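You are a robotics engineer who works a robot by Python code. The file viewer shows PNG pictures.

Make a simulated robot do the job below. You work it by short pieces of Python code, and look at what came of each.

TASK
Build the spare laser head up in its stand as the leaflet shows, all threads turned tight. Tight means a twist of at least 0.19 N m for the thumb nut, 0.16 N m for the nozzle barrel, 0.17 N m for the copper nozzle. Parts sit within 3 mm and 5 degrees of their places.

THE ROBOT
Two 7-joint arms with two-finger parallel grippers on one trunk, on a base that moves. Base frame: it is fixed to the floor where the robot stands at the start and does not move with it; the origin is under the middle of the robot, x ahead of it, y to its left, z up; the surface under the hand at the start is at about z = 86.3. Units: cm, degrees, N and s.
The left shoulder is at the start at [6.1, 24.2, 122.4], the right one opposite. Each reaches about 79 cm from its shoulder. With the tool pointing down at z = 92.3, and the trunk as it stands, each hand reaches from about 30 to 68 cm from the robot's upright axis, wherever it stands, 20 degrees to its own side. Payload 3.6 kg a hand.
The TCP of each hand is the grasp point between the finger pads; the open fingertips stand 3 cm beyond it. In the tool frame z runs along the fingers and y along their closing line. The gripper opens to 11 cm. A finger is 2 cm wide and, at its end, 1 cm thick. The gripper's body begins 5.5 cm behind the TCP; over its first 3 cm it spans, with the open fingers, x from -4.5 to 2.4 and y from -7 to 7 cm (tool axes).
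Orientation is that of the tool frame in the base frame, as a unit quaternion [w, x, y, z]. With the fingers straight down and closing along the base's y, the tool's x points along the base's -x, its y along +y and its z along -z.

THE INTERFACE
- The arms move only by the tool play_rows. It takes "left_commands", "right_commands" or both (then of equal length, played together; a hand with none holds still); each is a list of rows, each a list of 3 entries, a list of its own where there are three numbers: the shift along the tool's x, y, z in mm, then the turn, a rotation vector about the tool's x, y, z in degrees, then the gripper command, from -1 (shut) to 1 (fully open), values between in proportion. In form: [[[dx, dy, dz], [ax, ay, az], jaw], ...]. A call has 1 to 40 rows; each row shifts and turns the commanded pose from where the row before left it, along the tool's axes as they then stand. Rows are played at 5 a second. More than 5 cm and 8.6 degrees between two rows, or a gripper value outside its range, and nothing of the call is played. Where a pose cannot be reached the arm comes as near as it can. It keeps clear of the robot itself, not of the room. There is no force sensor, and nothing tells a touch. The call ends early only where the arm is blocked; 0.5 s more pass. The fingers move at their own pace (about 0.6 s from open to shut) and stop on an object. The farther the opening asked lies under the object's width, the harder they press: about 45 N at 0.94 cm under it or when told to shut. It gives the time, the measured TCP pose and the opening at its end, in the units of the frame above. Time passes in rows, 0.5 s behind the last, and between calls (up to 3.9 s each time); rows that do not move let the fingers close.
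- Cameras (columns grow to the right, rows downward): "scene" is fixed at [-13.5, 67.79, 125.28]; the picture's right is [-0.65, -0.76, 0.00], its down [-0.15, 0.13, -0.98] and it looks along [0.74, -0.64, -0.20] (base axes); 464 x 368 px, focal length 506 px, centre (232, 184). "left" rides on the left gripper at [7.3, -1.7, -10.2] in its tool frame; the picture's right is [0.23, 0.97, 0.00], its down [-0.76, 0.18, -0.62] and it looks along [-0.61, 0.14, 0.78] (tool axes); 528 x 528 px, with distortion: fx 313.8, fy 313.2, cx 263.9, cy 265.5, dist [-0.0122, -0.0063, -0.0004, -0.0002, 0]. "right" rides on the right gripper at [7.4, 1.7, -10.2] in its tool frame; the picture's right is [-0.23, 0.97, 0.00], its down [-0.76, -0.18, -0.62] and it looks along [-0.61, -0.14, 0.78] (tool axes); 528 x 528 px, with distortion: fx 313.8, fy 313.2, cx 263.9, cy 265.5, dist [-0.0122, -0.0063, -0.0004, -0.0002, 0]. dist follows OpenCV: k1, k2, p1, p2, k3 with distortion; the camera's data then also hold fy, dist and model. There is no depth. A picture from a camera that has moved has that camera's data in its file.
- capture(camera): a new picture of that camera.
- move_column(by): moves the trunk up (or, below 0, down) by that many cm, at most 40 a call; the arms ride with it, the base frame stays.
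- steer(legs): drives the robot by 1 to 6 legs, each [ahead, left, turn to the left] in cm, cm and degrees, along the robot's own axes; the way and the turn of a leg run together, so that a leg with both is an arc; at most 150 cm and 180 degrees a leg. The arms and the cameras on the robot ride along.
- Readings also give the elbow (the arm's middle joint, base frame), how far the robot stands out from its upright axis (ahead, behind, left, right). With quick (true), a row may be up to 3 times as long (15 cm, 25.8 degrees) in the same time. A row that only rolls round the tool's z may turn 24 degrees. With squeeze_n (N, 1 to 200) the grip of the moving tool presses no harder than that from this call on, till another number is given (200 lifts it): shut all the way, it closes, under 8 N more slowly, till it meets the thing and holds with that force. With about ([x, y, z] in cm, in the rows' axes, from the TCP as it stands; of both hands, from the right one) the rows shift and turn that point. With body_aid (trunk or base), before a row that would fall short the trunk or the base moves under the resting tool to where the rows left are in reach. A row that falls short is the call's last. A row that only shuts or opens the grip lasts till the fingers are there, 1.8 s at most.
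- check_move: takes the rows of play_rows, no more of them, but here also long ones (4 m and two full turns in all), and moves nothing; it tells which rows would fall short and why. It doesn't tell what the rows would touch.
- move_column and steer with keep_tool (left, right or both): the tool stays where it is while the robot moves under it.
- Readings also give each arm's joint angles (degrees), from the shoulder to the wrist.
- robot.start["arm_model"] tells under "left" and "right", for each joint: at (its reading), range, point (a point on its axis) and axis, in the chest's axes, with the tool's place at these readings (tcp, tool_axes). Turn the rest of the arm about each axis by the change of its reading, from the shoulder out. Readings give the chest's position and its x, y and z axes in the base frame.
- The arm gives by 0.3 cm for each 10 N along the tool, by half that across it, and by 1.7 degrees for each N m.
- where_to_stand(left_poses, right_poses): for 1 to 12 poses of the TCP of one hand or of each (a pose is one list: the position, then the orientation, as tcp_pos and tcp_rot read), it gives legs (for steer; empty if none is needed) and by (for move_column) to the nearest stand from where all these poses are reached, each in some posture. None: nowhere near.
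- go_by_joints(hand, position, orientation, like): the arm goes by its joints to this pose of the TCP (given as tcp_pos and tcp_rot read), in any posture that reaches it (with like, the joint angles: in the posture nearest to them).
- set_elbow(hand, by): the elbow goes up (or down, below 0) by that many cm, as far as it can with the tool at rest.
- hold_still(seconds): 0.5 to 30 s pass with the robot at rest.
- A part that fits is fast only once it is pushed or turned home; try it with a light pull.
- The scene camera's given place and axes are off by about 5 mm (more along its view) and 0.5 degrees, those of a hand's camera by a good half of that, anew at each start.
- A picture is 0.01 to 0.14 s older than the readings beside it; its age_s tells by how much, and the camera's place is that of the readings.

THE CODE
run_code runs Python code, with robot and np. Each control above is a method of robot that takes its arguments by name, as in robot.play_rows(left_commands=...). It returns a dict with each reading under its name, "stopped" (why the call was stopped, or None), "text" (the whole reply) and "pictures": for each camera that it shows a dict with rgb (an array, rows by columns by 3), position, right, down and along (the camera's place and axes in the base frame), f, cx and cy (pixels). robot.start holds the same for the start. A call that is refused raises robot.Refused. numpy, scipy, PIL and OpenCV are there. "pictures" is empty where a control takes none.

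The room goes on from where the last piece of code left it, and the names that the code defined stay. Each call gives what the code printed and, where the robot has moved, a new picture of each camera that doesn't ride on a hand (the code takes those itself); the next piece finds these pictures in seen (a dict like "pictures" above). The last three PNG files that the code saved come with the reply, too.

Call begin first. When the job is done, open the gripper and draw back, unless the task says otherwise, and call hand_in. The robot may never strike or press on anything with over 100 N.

Request:
begin()

```text
The code runs in /workdir/runs/start0.
time_s: 0.0
left_tcp_pos: [48.29, 28.17, 126.29]
left_tcp_rot: [0.0, -0.001, 1.0, 0.0]
left_opening: 11.02
left_joint angles: [135.5, 44.4, -106.2, 85.1, 163.9, -130.9, 87.7]
left_elbow: [25.47, 44.18, 136.97]
right_tcp_pos: [46.81, -13.38, 120.27]
right_tcp_rot: [0.0, 0.0, 1.0, 0.0]
right_opening: 11.0
right_joint angles: [127.8, 30.0, -102.2, 93.7, -100.1, 113.1, -155.8]
right_elbow: [30.74, -37.33, 136.78]
trunk travel left (down, up): [-34.0, 42.4]
robot x, y, heading: [0.02, -0.07, -0.0]
stands out: [53.5, 27.0, 51.3, 44.3]
chest position: [4.18, -0.05, 122.54]
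chest axes: [[0.9934, 0.0, -0.1149], [0.0, 1.0, -0.0001], [0.1149, 0.0001, 0.9934]]
at 0 s; pictures: scene
```

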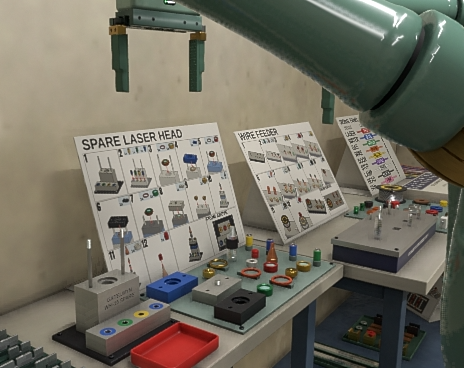

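```python
from PIL import Image
import cv2, json
print(robot.start.keys())
print(robot.start["arm_model"])
def save(img, name, scale=1):
    im = Image.fromarray(img)
    if scale!=1: im = im.resize((int(im.width*scale), int(im.height*scale)), Image.LANCZOS)
    im.save(name)
P={}
for c in ["left","right","scene"]:
    r = robot.capture(camera=c)
    p = r["pictures"][c]
    P[c]=p
    print(c, {k:v for k,v in p.items() if k!='rgb'})
    save(p['rgb'], f"{c}.png", 2)
```

```text
dict_keys(['stopped', 'text', 'time_s', 'left_tcp_pos', 'left_tcp_rot', 'left_opening', 'left_joint angles', 'left_elbow', 'right_tcp_pos', 'right_tcp_rot', 'right_opening', 'right_joint angles', 'right_elbow', 'trunk travel left (down, up)', 'robot x, y, heading', 'stands out', 'chest position', 'chest axes', 'pictures', 'arm_model'])
{'left': {'at': [135.45, 44.39, -106.23, 85.09, 163.86, -130.93, 87.66], 'range': [[-66.0, 170.0], [-23.0, 147.0], [-147.0, 147.0], [2.0, 144.0], [-164.0, 164.0], [-164.0, 164.0], [-172.0, 172.0]], 'point': [[1.93, 17.36, 0.02], [1.93, 24.16, 0.02], [6.62, 30.71, 4.79], [19.52, 43.99, 16.75], [27.35, 40.44, 21.16], [41.27, 28.22, 27.53], [41.91, 28.22, 22.07]], 'axis': [[0.0, -1.0, -0.0001], [-0.7131, 0.0, 0.7011], [-0.501, -0.6995, -0.5096], [0.5476, 0.1998, -0.8126], [-0.7106, 0.6238, -0.3255], [-0.9172, -0.036, 0.3967], [-0.1157, 0.0001, 0.9933]], 'slides': [False, False, False, False, False, False, False], 'tcp': [43.47, 28.22, 8.66], 'tool_axes': [[-0.9933, -0.0009, -0.1157], [-0.0009, 1.0, -0.0002], [0.1157, -0.0001, -0.9933]]}, 'right': {'at': [127.84, 30.0, -102.22, 93.69, -100.12, 113.08, -155.78], 'range': [[-66.0, 170.0], [-23.0, 147.0], [-147.0, 147.0], [2.0, 144.0], [-164.0, 164.0], [-164.0, 164.0], [-172.0, 172.0]], 'point': [[1.93, -17.38, 0.02], [1.93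, -24.18, 0.02], [8.33, -28.86, 4.99], [24.77, -37.31, 16.99], [31.19, -30.53, 19.47], [40.41, -13.36, 21.4], [41.04, -13.36, 15.94]], 'axis': [[0.0, -1.0, -0.0001], [0.6139, 0.0001, -0.7894], [0.6836, -0.5001, 0.5316], [-0.5164, 0.1832, 0.8365], [0.4706, 0.8768, 0.0985], [-0.2958, 0.7896, -0.5376], [0.1146, 0.0001, -0.9934]], 'slides': [False, False, False, False, False, False, False], 'tcp': [42.58, -13.36, 2.53], 'tool_axes': [[-0.9934, -0.0004, -0.1146], [-0.0004, 1.0, 0.0], [0.1146, 0.0001, -0.9934]]}}
left {'position': array([ 41.16,  26.49, 136.33]), 'right': array([-0.2278,  0.9737, -0.0012]), 'down': array([0.7616, 0.1789, 0.623 ]), 'along': array([ 0.6068,  0.141 , -0.7822]), 'f': 313.8, 'cx': 263.9, 'cy': 265.5, 'fy': 313.2, 'dist': array([-0.0122, -0.0063, -0.0004, -0.0002,  0.    ]), 'model': 'radial', 'age_s': 0.051}
right {'position': array([ 39.5 , -11.58, 130.65]), 'right': array([ 2.270e-01,  9.739e-01, -7.000e-04]), 'down': array([ 0.7626, -0.1774,  0.622 ]), 'along': array([ 0.6057, -0.1417, -0.783 ]), 'f': 313.8, 'cx': 263.9, 'cy': 265.5, 'fy': 313.2, 'dist': array([-0.0122, -0.0063, -0.0004, -0.0002,  0.    ]), 'model': 'radial', 'age_s': 0.038}
scene {'position': array([-13.5 ,  67.79, 125.28]), 'right': array([-0.6534, -0.757 ,  0.    ]), 'down': array([-0.1532,  0.1322, -0.9793]), 'along': array([ 0.7413, -0.6399, -0.2023]), 'f': 505.5, 'cx': 232.0, 'cy': 184.0, 'age_s': 0.039}
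at 0 s; pictures: left.png, right.png, scene.png
```

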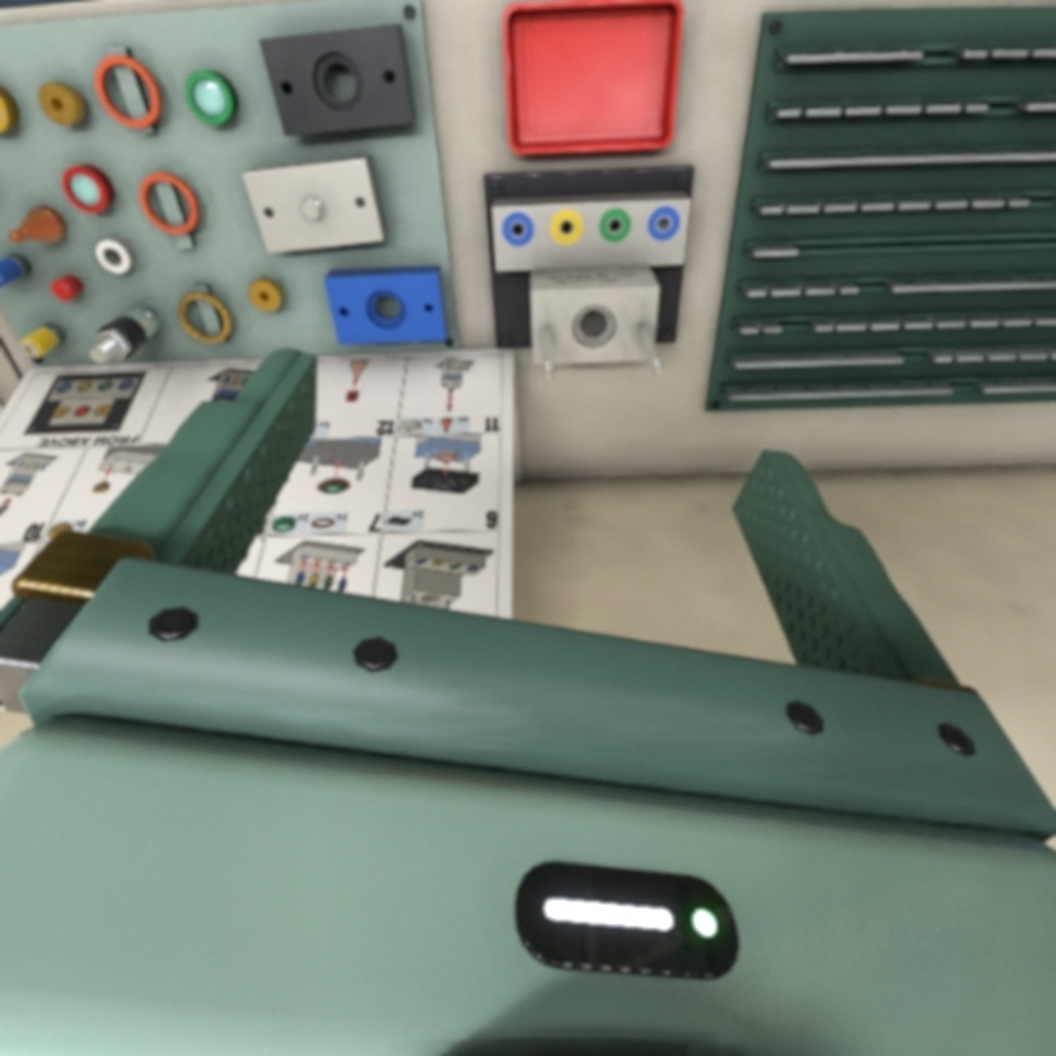

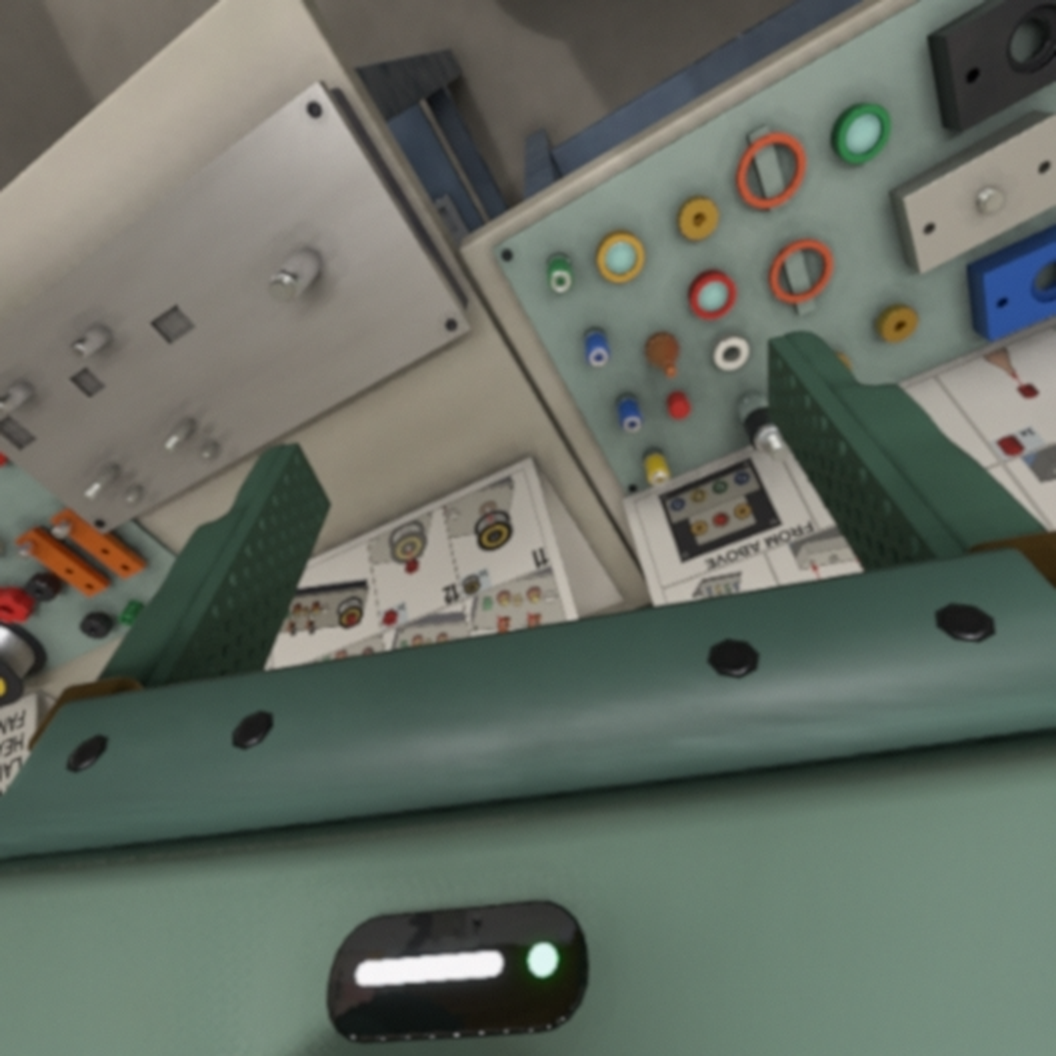

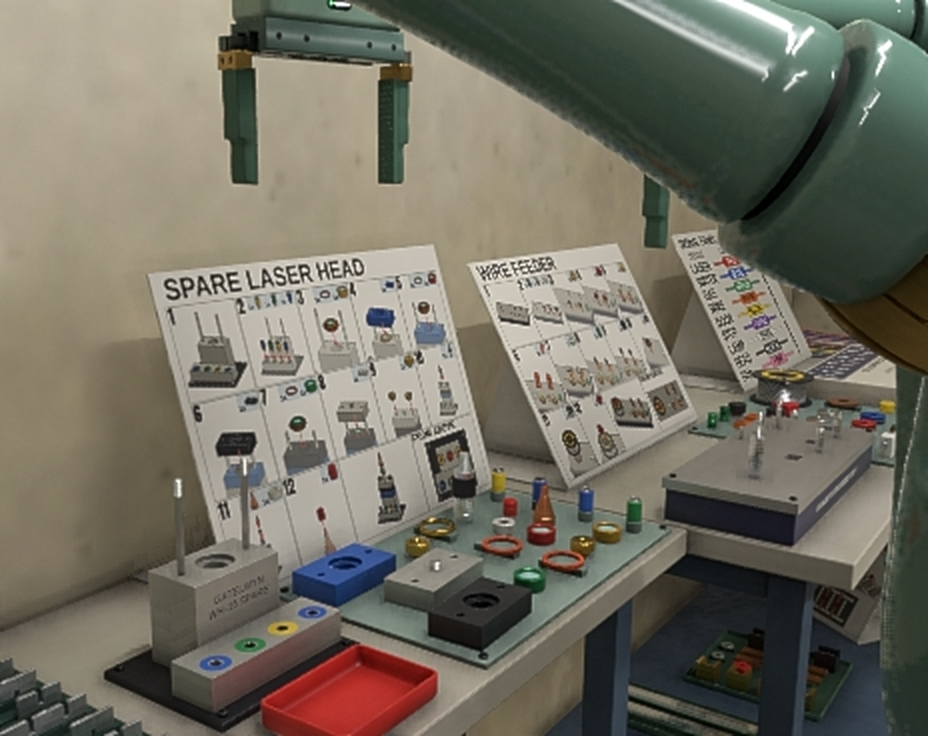

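```python
from scipy.spatial.transform import Rotation as R
import time
def q2R(q): return R.from_quat([q[1],q[2],q[3],q[0]])
def R2q(r):
    q=r.as_quat(); return [float(q[3]),float(q[0]),float(q[1]),float(q[2])]
def K_of(p): return np.array([[p['f'],0,p['cx']],[0,p.get('fy',p['f']),p['cy']],[0,0,1.]])
def D_of(p): return np.array(p.get('dist',np.zeros(5)),float)
def Rc(p):
    M=np.stack([p['right'],p['down'],p['along']],1)
    U,S,Vt=np.linalg.svd(M); return U@Vt
def ray(p,u,v):
    x=cv2.undistortPoints(np.array([[[u,v]]],float),K_of(p),D_of(p))[0,0]
    d=Rc(p)@np.array([x[0],x[1],1.]); return np.array(p['position'],float),d/np.linalg.norm(d)
def onz(p,u,v,z):
    o,d=ray(p,u,v); return o+d*(z-o[2])/d[2]
def proj(p,X):
    X=np.atleast_2d(np.array(X,float)); Y=(X-p['position'])@Rc(p)
    uv,_=cv2.projectPoints(Y,np.zeros(3),np.zeros(3),K_of(p),D_of(p)); return uv[:,0,:]
def tri(obs):
    A=np.zeros((3,3));b=np.zeros(3);rs=[]
    for p,u,v in obs:
        o,d=ray(p,u,v);M=np.eye(3)-np.outer(d,d);A+=M;b+=M@o;rs.append((o,d))
    X=np.linalg.solve(A,b)
    return X,[float(np.linalg.norm(np.cross(X-o,d))) for o,d in rs]
np.set_printoptions(precision=3,suppress=True,linewidth=150)
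L=P['left'];S=P['scene'];Rr=P['right']
for n,(u,v),z in [('stand hole',(595,325),95),('blue',(385,307),89),('grey',(312,207),89),('black',(338,80),89),('tray',(593,78),86.5),('leaf BL',(515,352),86.3),('leaf BR',(25,368),86.3),('matcorner',(410,12),86.6),('matcorner2',(449,342),86.6)]:
    print(n,onz(L,u/2,v/2,z))
print(tri([(L,595/2,325/2),(S,214/2,561/2)]))
print(tri([(L,385/2,307/2),(S,345/2,563/2)]))
print(tri([(L,338/2,80/2),(S,481/2,601/2)]))
print(tri([(L,410/2,12/2),(S,483/2,656/2)]))
print(tri([(Rr,506/2,255/2),(S,664/2,526/2)]))
print(tri([(Rr,861/2,133/2),(L,211/2,97/2),(S,529/2,574/2)]))
# leaflet top corners
o,d=ray(S,147/2,273/2);print(o,d)
o,d=ray(S,435/2,245/2);print(o,d)
print(tri([(Rr,625/2,497/2),(L,25/2,368/2)]))
```

```text
stand hole [55.04  34.296 95.   ]
blue [59.332 19.66  89.   ]
grey [53.562 14.142 89.   ]
black [45.879 15.521 89.   ]
tray [42.288 31.032 86.5  ]
leaf BL [61.669 30.136 86.3  ]
leaf BR [ 72.452 -10.31   86.3  ]
matcorner [41.612 19.103 86.6  ]
matcorner2 [61.941 24.676 86.6  ]
(array([55.086, 34.293, 94.753]), [0.05904815146035629, 0.059048151460361124])
(array([59.12 , 19.593, 89.315]), [0.1430317352345241, 0.14303173523452165])
(array([45.689, 15.241, 88.916]), [0.3255077538650452, 0.3255077538650471])
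(array([41.398, 18.869, 86.842]), [0.3407463943879243, 0.3407463943879239])
(array([ 50.325, -15.63 ,  86.727]), [0.019486657960712, 0.019486657960719248])
(array([48.428,  6.725, 87.738]), [0.4151474552048569, 0.599885178673938, 0.38866604864596954])
[-13.5   67.79 125.28] [ 0.913 -0.394 -0.105]
[-13.5   67.79 125.28] [ 0.773 -0.629 -0.083]
(array([ 72.563, -10.564,  85.844]), [0.14851046567023332, 0.148510465670246])
at 0 s; pictures: none, as the robot has not moved
```

```python
BL=np.array([61.67,30.14,86.3]);BR=np.array([72.5,-10.4,86.3])
ex=(BR-BL)/np.linalg.norm(BR-BL); fw=np.array([-ex[1],ex[0],0]); print(ex,fw,np.degrees(np.arctan2(fw[1],fw[0])))
for B,(u,v) in [(BL,(147,273)),(BR,(435,245))]:
    o,d=ray(S,u/2,v/2); t=((B-o)@ex)/(d@ex); X=o+t*d; print(X,(X-B)@fw,X[2]-B[2])
ST={k:v for k,v in robot.start.items()}
JAW={'left':1.0,'right':1.0}
def upd(r):
    global ST
    for k,v in r.items():
        if k not in('pictures',): ST[k]=v
    if r.get('stopped'): print('STOPPED:',r['stopped'])
    return r
def pose(h): return np.array(ST[h+'_tcp_pos'],float), q2R(ST[h+'_tcp_rot'])
def mkrows(p0,R0,p1,R1,jaw,step=2.5,astep=7.0,n=None):
    p0=np.array(p0,float);p1=np.array(p1,float)
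    rv=(R0.inv()*R1).as_rotvec()
    if n is None: n=max(1,int(np.ceil(max(np.linalg.norm(p1-p0)/step,np.degrees(np.linalg.norm(rv))/astep))))
    rows=[];Rp=R0
    for i in range(n):
        sh=Rp.inv().apply((p1-p0)/n)*10
        rows.append([[float(x) for x in sh],[float(x) for x in np.degrees(rv)/n],float(jaw)])
        Rp=Rp*R.from_rotvec(rv/n)
    return rows
def play(h,rows,**kw):
    r=None
    for i in range(0,len(rows),40):
        r=upd(robot.play_rows(**{h+'_commands':rows[i:i+40]},**kw))
        if r.get('stopped'): break
    JAW[h]=rows[-1][2]
    return r
def check(h,p1,R1):
    p0,R0=pose(h); rows=mkrows(p0,R0,p1,R1,JAW[h])
    if len(rows)>40: rows=mkrows(p0,R0,p1,R1,JAW[h],n=40)
    return robot.check_move(**{h+'_commands':rows})['text']
def Rtool(yaw=0,pitch=0):
    # fingers down, yaw about base z, pitch>0 tilts the fingers forward
    return R.from_euler('z',yaw,degrees=True)*R.from_euler('y',-pitch,degrees=True)*q2R([0,0,1,0])
CAMP={'left':np.array([7.3,-1.7,-10.2]),'right':np.array([7.4,1.7,-10.2])}
print(Rtool(15,45).as_matrix())
```

```text
[ 0.258 -0.966  0.   ] [0.966 0.258 0.   ] 14.956924185845514
[ 69.076  32.118 115.797] 7.665359817446121 29.4972014654072
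[ 80.027  -8.389 115.289] 7.791034231955744 28.988873908530266
[[-0.683 -0.259  0.683]
 [-0.183  0.966  0.183]
 [-0.707  0.    -0.707]]
at 0 s; pictures: none, as the robot has not moved
```

```python
up=np.array([0,0,1.]); sl=np.radians(14.8); ev=np.sin(sl)*fw+np.cos(sl)*up; nrm=np.cross(ex,ev)
def LF(a,b): return BL+a*ex+b*ev
def viewpose(h,target,dist,pitch,yaw=15,off=20):
    Rt=Rtool(yaw,pitch)
    sgn=1 if h=='left' else -1
    d=Rt.apply([-np.sin(np.radians(off)),sgn*0.1,np.cos(np.radians(off))]); d/=np.linalg.norm(d)
    cam=np.array(target)-d*dist
    return cam-Rt.apply(CAMP[h]),Rt,cam
def move(h,p1,R1=None,jaw=None,step=2.5,astep=7.0,n=None,**kw):
    p0,R0=pose(h)
    if R1 is None:R1=R0
    if jaw is None:jaw=JAW[h]
    r=play(h,mkrows(p0,R0,p1,R1,jaw,step,astep,n),**kw)
    p,Rn=pose(h); e=np.linalg.norm(p-p1); ea=np.degrees((Rn.inv()*R1).magnitude())
    if e>0.3 or ea>1.5: print('off by',round(e,2),round(ea,1),r['text'][:300])
    return r
def cap(c):
    r=upd(robot.capture(camera=c)); return r['pictures'][c]
def rect(p,O,e1,e2,a0,a1,b0,b1,s):
    a=np.arange(a0,a1,1/s);b=np.arange(b1,b0,-1/s)
    A,B=np.meshgrid(a,b);X=O+A[...,None]*e1+B[...,None]*e2
    uv=proj(p,X.reshape(-1,3)).reshape(A.shape+(2,)).astype(np.float32)
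    return cv2.remap(p['rgb'],uv[...,0],uv[...,1],cv2.INTER_CUBIC)
pt,Rt,cam=viewpose('left',LF(14,20),26,50)
print(pt,cam,(pt+3*Rt.apply([0,0,1])-BL)@nrm)
print(check('left',pt,Rt))
```

```text
[ 59.046  14.021 113.521] [ 47.406   9.142 114.485] 10.711939033767226
every row is in reach
at 0 s; pictures: scene
```

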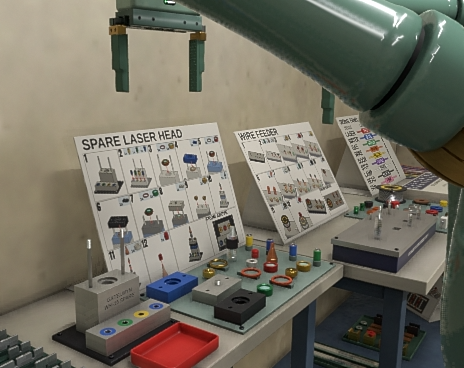

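```python
move('left',pt,Rt)
p=cap('left');LP=[p]
save(p['rgb'][::-1,::-1].copy(),'a.png',2)
save(rect(p,BL,ex,ev,-2,44,-2,32,28),'b.png')
print(ST['left_joint angles'])
```

```text
[114.3, 28.7, -105.9, 104.5, 82.4, -97.2, 126.1]
at 2 s; pictures: scene, a.png, b.png
```

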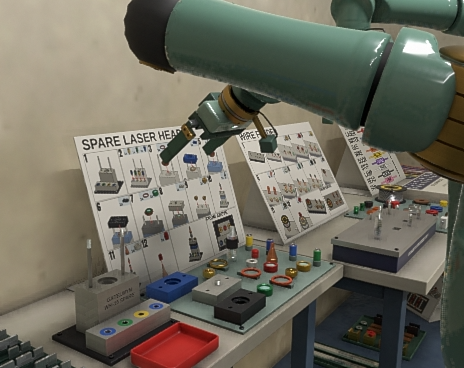

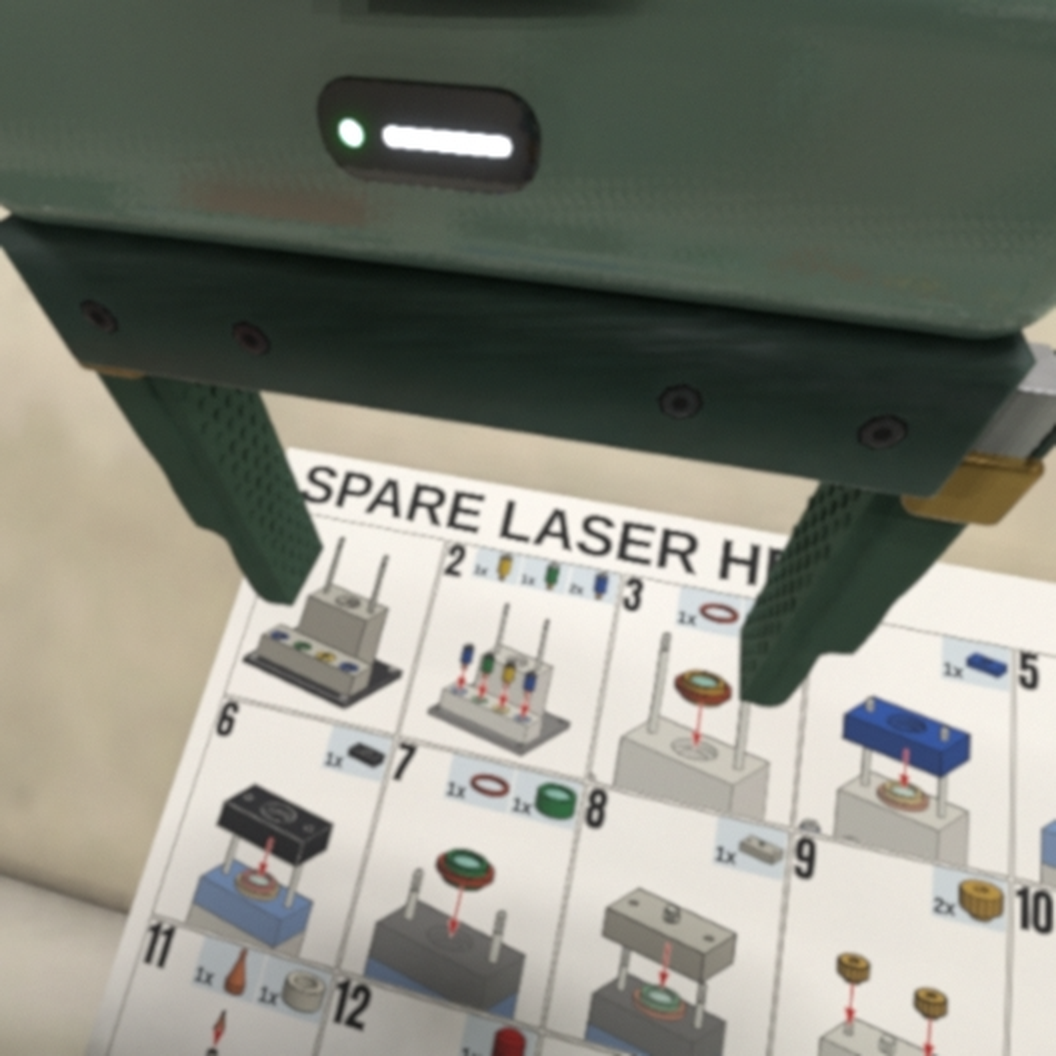

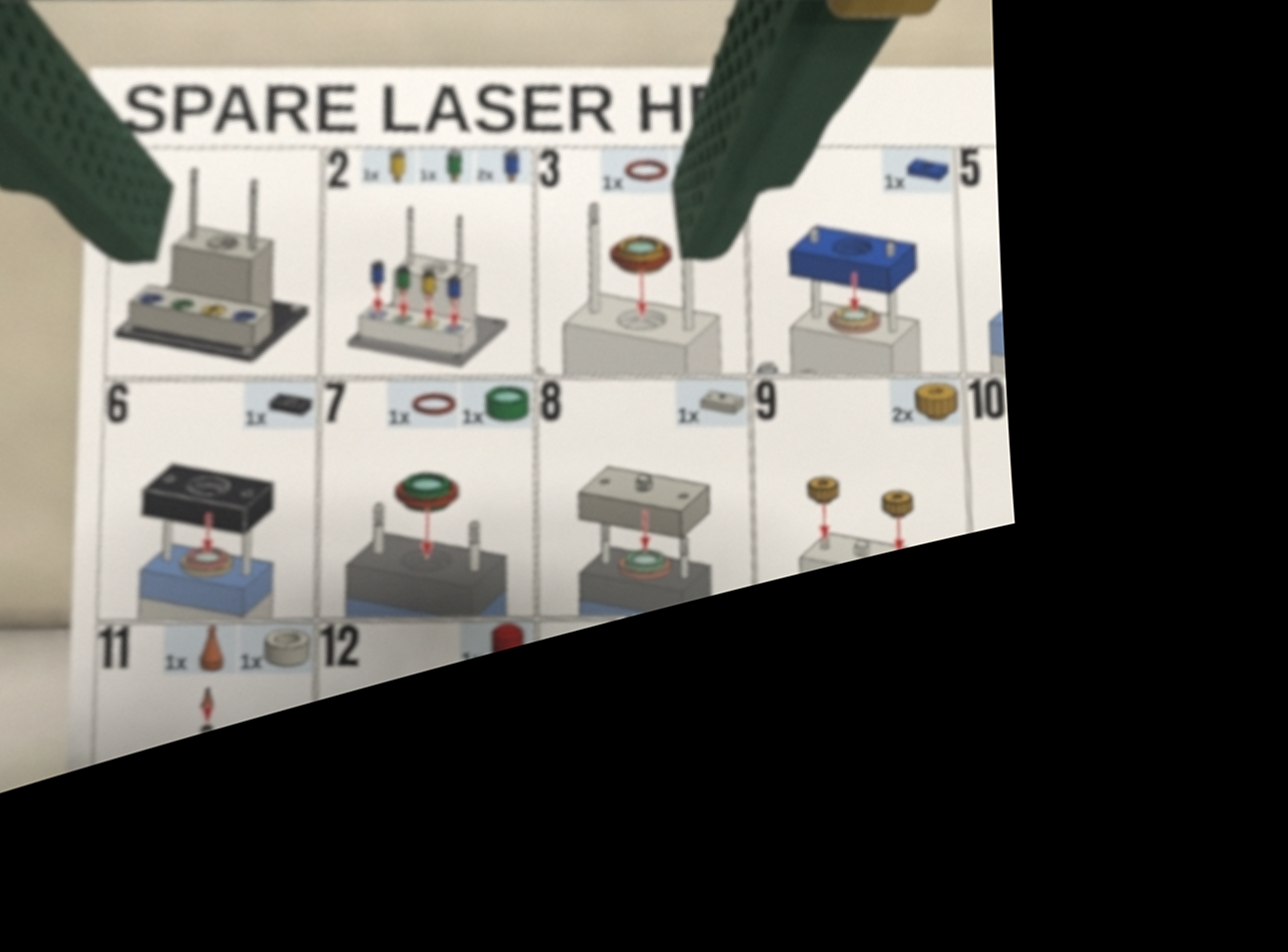

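```python
def lookleaf(h,a,b,dist,pitch,name,w=10,hh=7,s=55,yaw=15):
    pt,Rt,cam=viewpose(h,LF(a,b),dist,pitch,yaw=yaw,off=17)
    tip=pt+3*Rt.apply([0,0,1])
    print('tip clearance',(tip-BL)@nrm,'tip',tip,'cam',cam)
    assert (tip-BL)@nrm>3
    move(h,pt,Rt); p=cap(h); LP.append(p)
    save(rect(p,BL,ex,ev,a-w,a+w,b-hh,b+hh,s),name)
lookleaf('left',21,21.5,20,52,'a.png')
lookleaf('left',34,21,20,52,'b.png')
lookleaf('left',33,13,21,45,'c.png')
```

```text
tip clearance 4.7757693652728825 tip [ 68.914  10.036 111.844] cam [ 54.965   4.538 114.218]
tip clearance 4.775769365272886 tip [ 72.145  -2.557 111.361] cam [ 58.197  -8.054 113.735]
tip clearance 5.262934285164557 tip [ 69.677  -2.285 104.507] cam [ 56.115  -7.678 108.679]
at 8 s; pictures: scene, a.png, b.png, c.png
```

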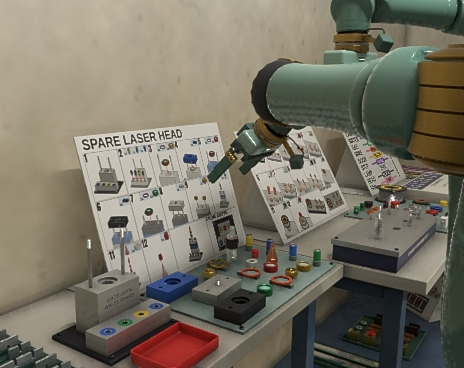

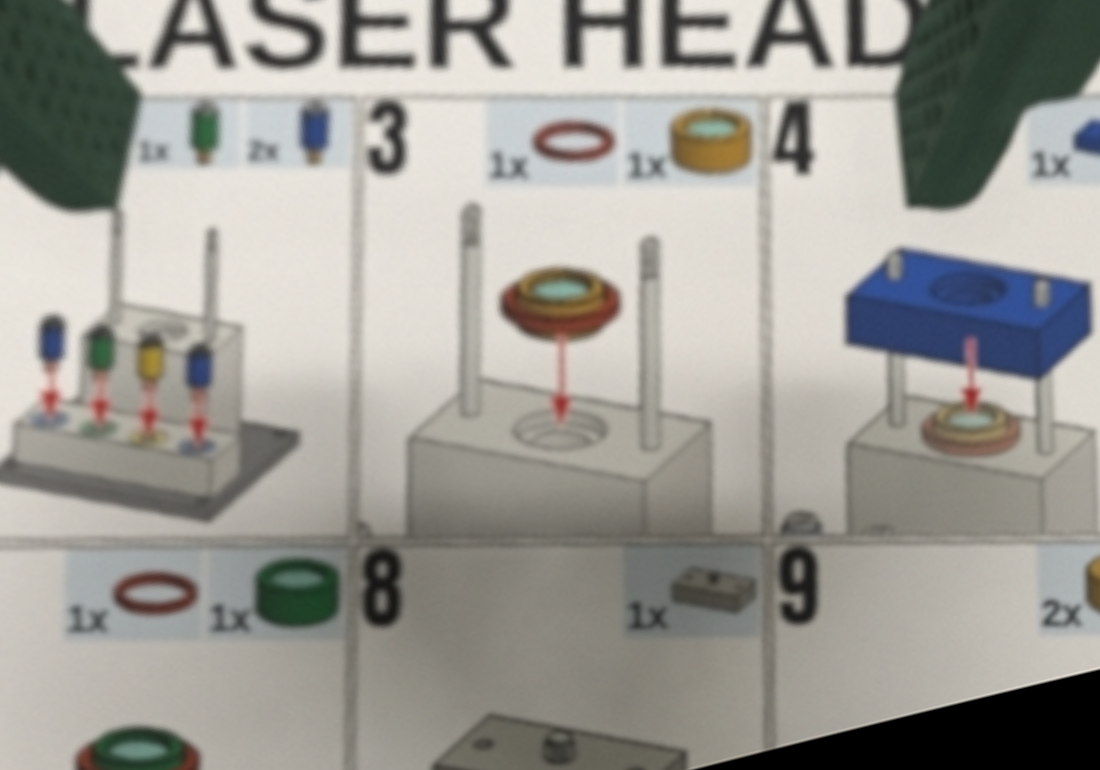

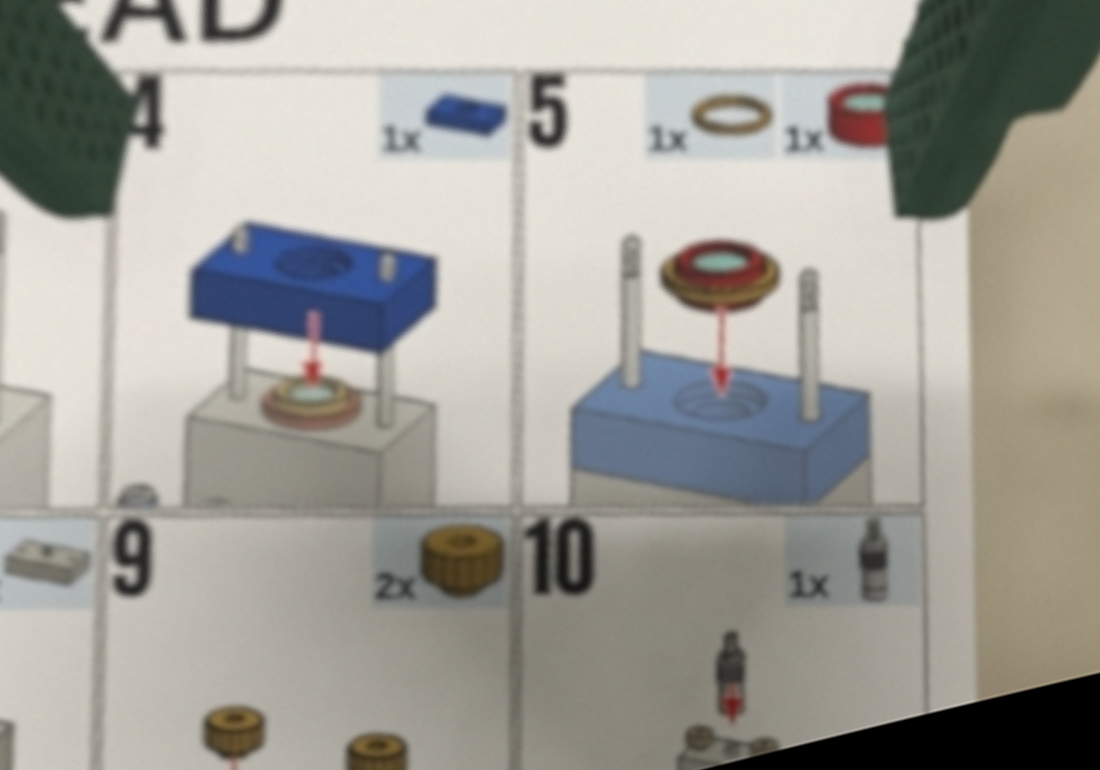

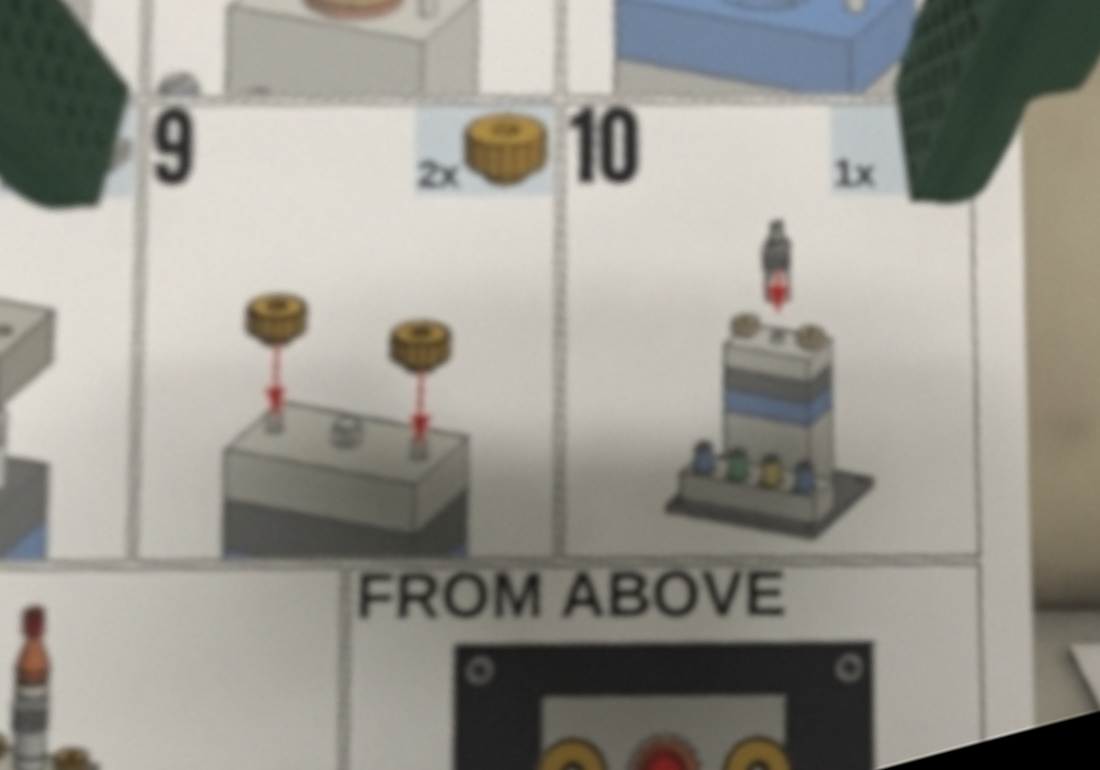

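```python
lookleaf('left',30,6,21,42,'a.png')
lookleaf('left',19,6,21,42,'b.png')
lookleaf('left',10,6.5,21,42,'c.png')
```

```text
tip clearance 5.023301905310219 tip [67.465  0.23  97.938] cam [ 54.133  -5.102 102.863]
tip clearance 5.023301905310224 tip [64.626 10.857 97.938] cam [ 51.294   5.525 102.863]
tip clearance 5.0233019053102215 tip [62.427 19.585 98.422] cam [ 49.095  14.253 103.346]
at 12 s; pictures: scene, a.png, b.png, c.png
```

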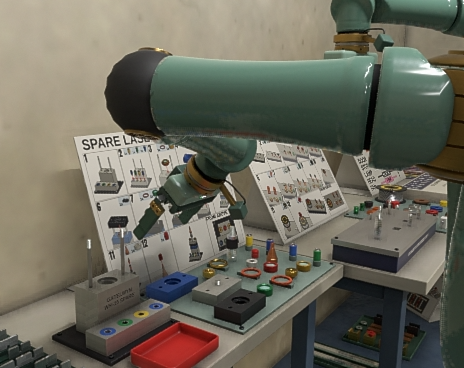

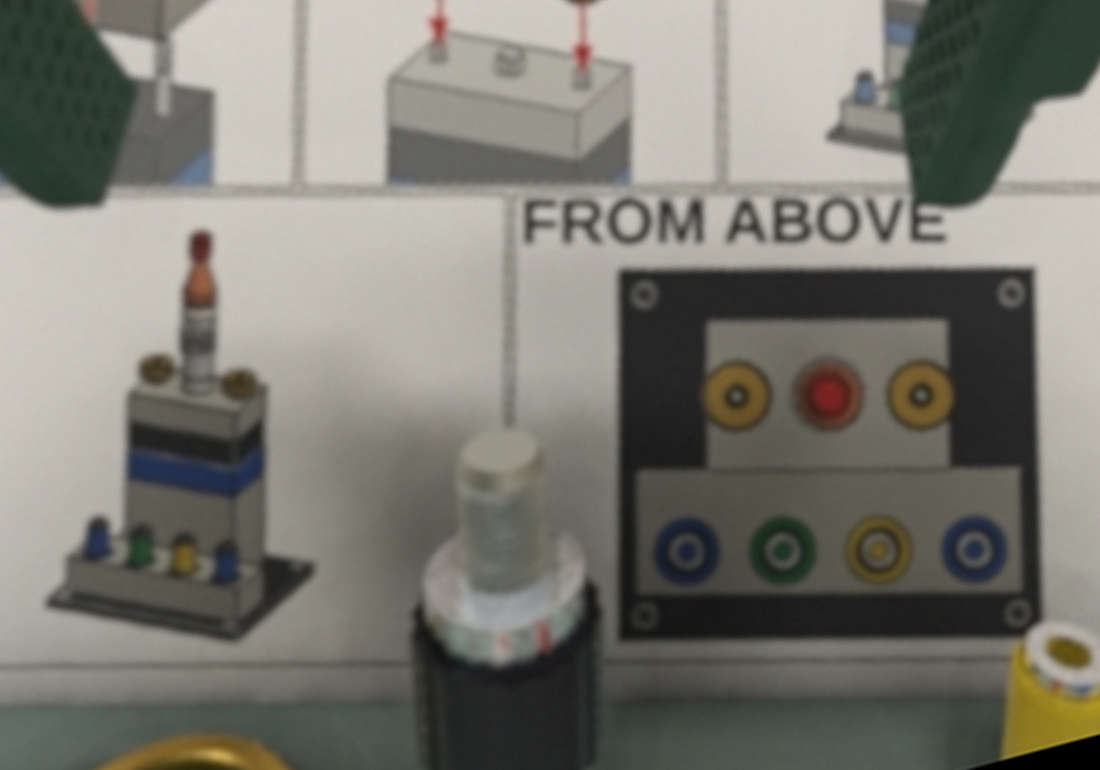

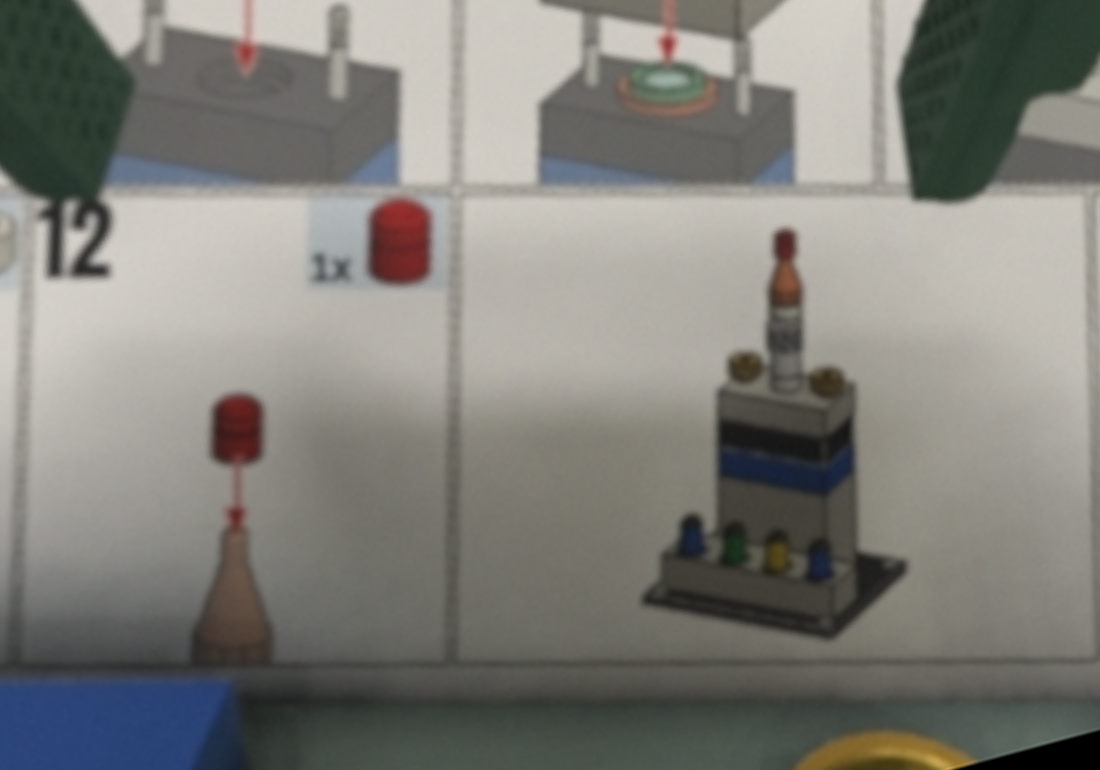

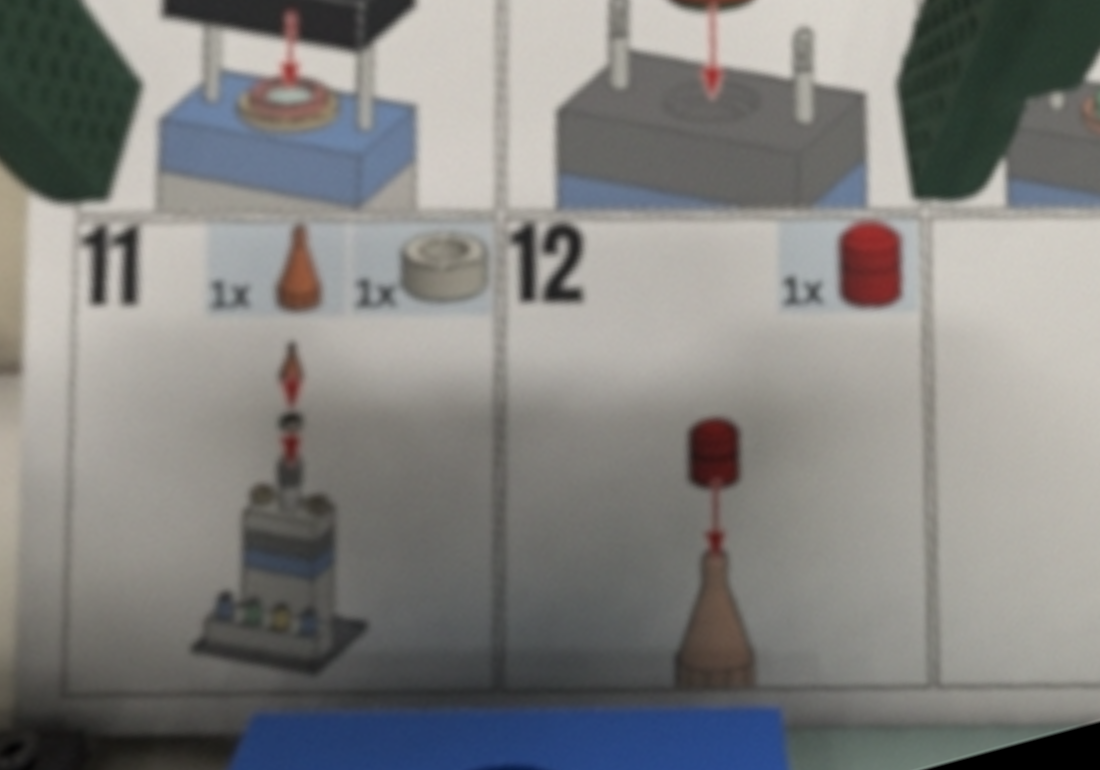

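```python
p0,R0=pose('left')
move('left',p0+np.array([-8,-2,16]),R0)
move('left',np.array([42,30,122.]),Rtool(15,0))
print(check('right',np.array([36,-10,118.]),Rtool(0,-30)))
move('right',np.array([36,-10,118.]),Rtool(0,-30))
p=cap('right'); save(p['rgb'][::-1,::-1].copy(),'a.png',2)
print(ST['stands out'],ST['right_joint angles'],ST['left_joint angles'])
```

```text
every row is in reach
[51.2, 27.0, 56.2, 42.5] [120.2, 27.5, -99.2, 98.7, -83.5, 123.4, -151.5] [138.1, 57.3, -108.8, 105.9, 159.6, -124.9, 106.1]
at 17 s; pictures: scene, a.png
```

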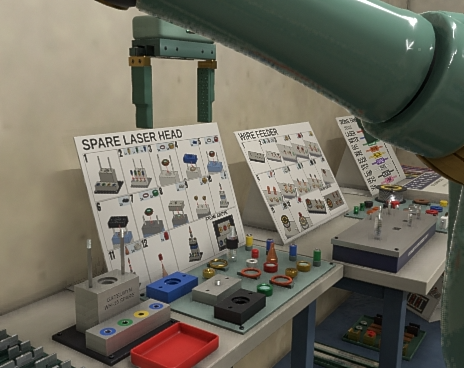

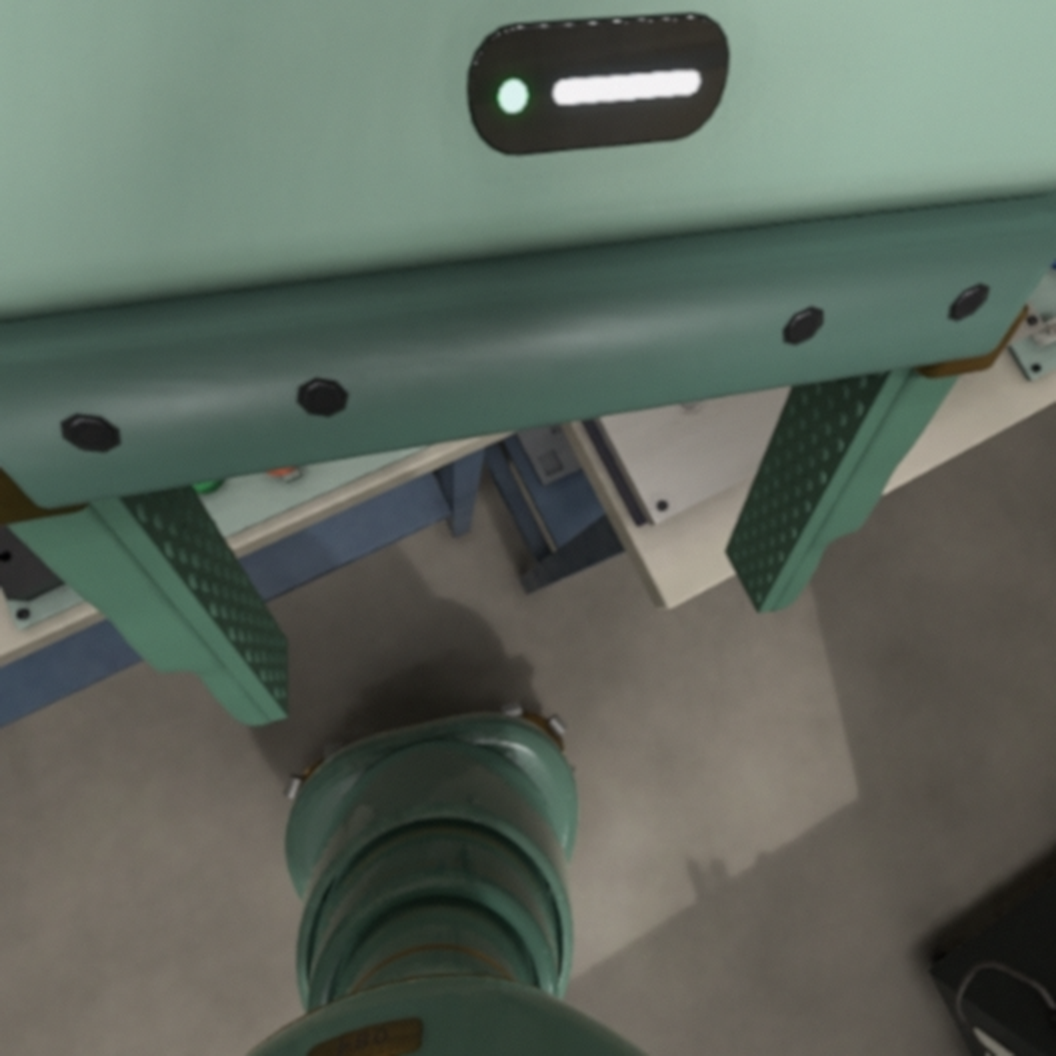

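```python
def un(u,v): return (528-u/2-0.5,528-v/2-0.5)
def bench(X): X=np.array(X); return np.array([X@ex,X@fw,X[2]])
for n,(u,v),z in [('wheel R',(555,722),8),('wheel R2',(513,708),8),('wheel L',(293,785),8),('front',(420,722),15),('leg',(460,533),0),('leg2',(530,590),0),('edge',(0,660),86),('edge',(500,437),86),('corner2',(668,605),86),('apron',(0,725),76),('apron',(447,515),76)]:
    X=onz(p,*un(u,v),z);print(n,X,bench(X))
```

```text
wheel R [ 13.048 -23.735   8.   ] [26.298  6.481  8.   ]
wheel R2 [ 17.285 -16.38    8.   ] [20.286 12.472  8.   ]
wheel L [12.397 25.12   8.   ] [-21.069  18.46    8.   ]
front [19.395  0.57  15.   ] [ 4.455 18.885 15.   ]
leg [ 53.28  -12.885   0.   ] [26.199 48.15   0.   ]
leg2 [ 38.819 -25.002   0.   ] [34.173 31.051  0.   ]
edge [38.348 20.741 86.   ] [-10.141  42.402  86.   ]
edge [ 47.685 -14.087  86.   ] [25.917 42.433 86.   ]
corner2 [ 33.238 -23.767  86.   ] [31.54  25.978 86.   ]
apron [34.114 27.701 76.   ] [-17.957  40.108  76.   ]
apron [44.353 -9.436 76.   ] [20.564 40.415 76.   ]
at 17 s; pictures: none, as the robot has not moved
```

```python
move('right',np.array([38,-14,120.]),Rtool(0,0))
r=upd(robot.steer(legs=[[0,0,15],[12,14,0]]))
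print(r['text'])
for c in ['left','right']:
    p=cap(c); save(p['rgb'][::-1,::-1].copy(),c+'.png',2)
```

```text
time_s: 21.9
left_tcp_pos: [40.52, 56.47, 122.18]
left_tcp_rot: [-0.002, -0.259, 0.966, -0.002]
left_opening: 11.02
left_joint angles: [138.2, 57.3, -108.8, 105.9, 159.7, -125.0, 106.1]
left_elbow: [15.38, 69.21, 134.65]
right_tcp_pos: [48.02, 13.0, 120.13]
right_tcp_rot: [0.0, -0.129, 0.992, 0.002]
right_opening: 11.0
right_joint angles: [129.0, 38.3, -96.3, 114.8, -97.8, 112.3, -140.9]
right_elbow: [46.04, -16.09, 136.74]
trunk travel left (down, up): [-34.2, 42.1]
robot x, y, heading: [7.85, 16.77, 15.1]
stands out: [47.3, 31.5, 56.2, 47.6]
chest position: [11.66, 17.64, 122.9]
chest axes: [[0.9596, 0.258, -0.1126], [-0.2596, 0.9657, 0.0003], [0.1088, 0.029, 0.9936]]
at 22 s; pictures: scene, left.png, right.png
```

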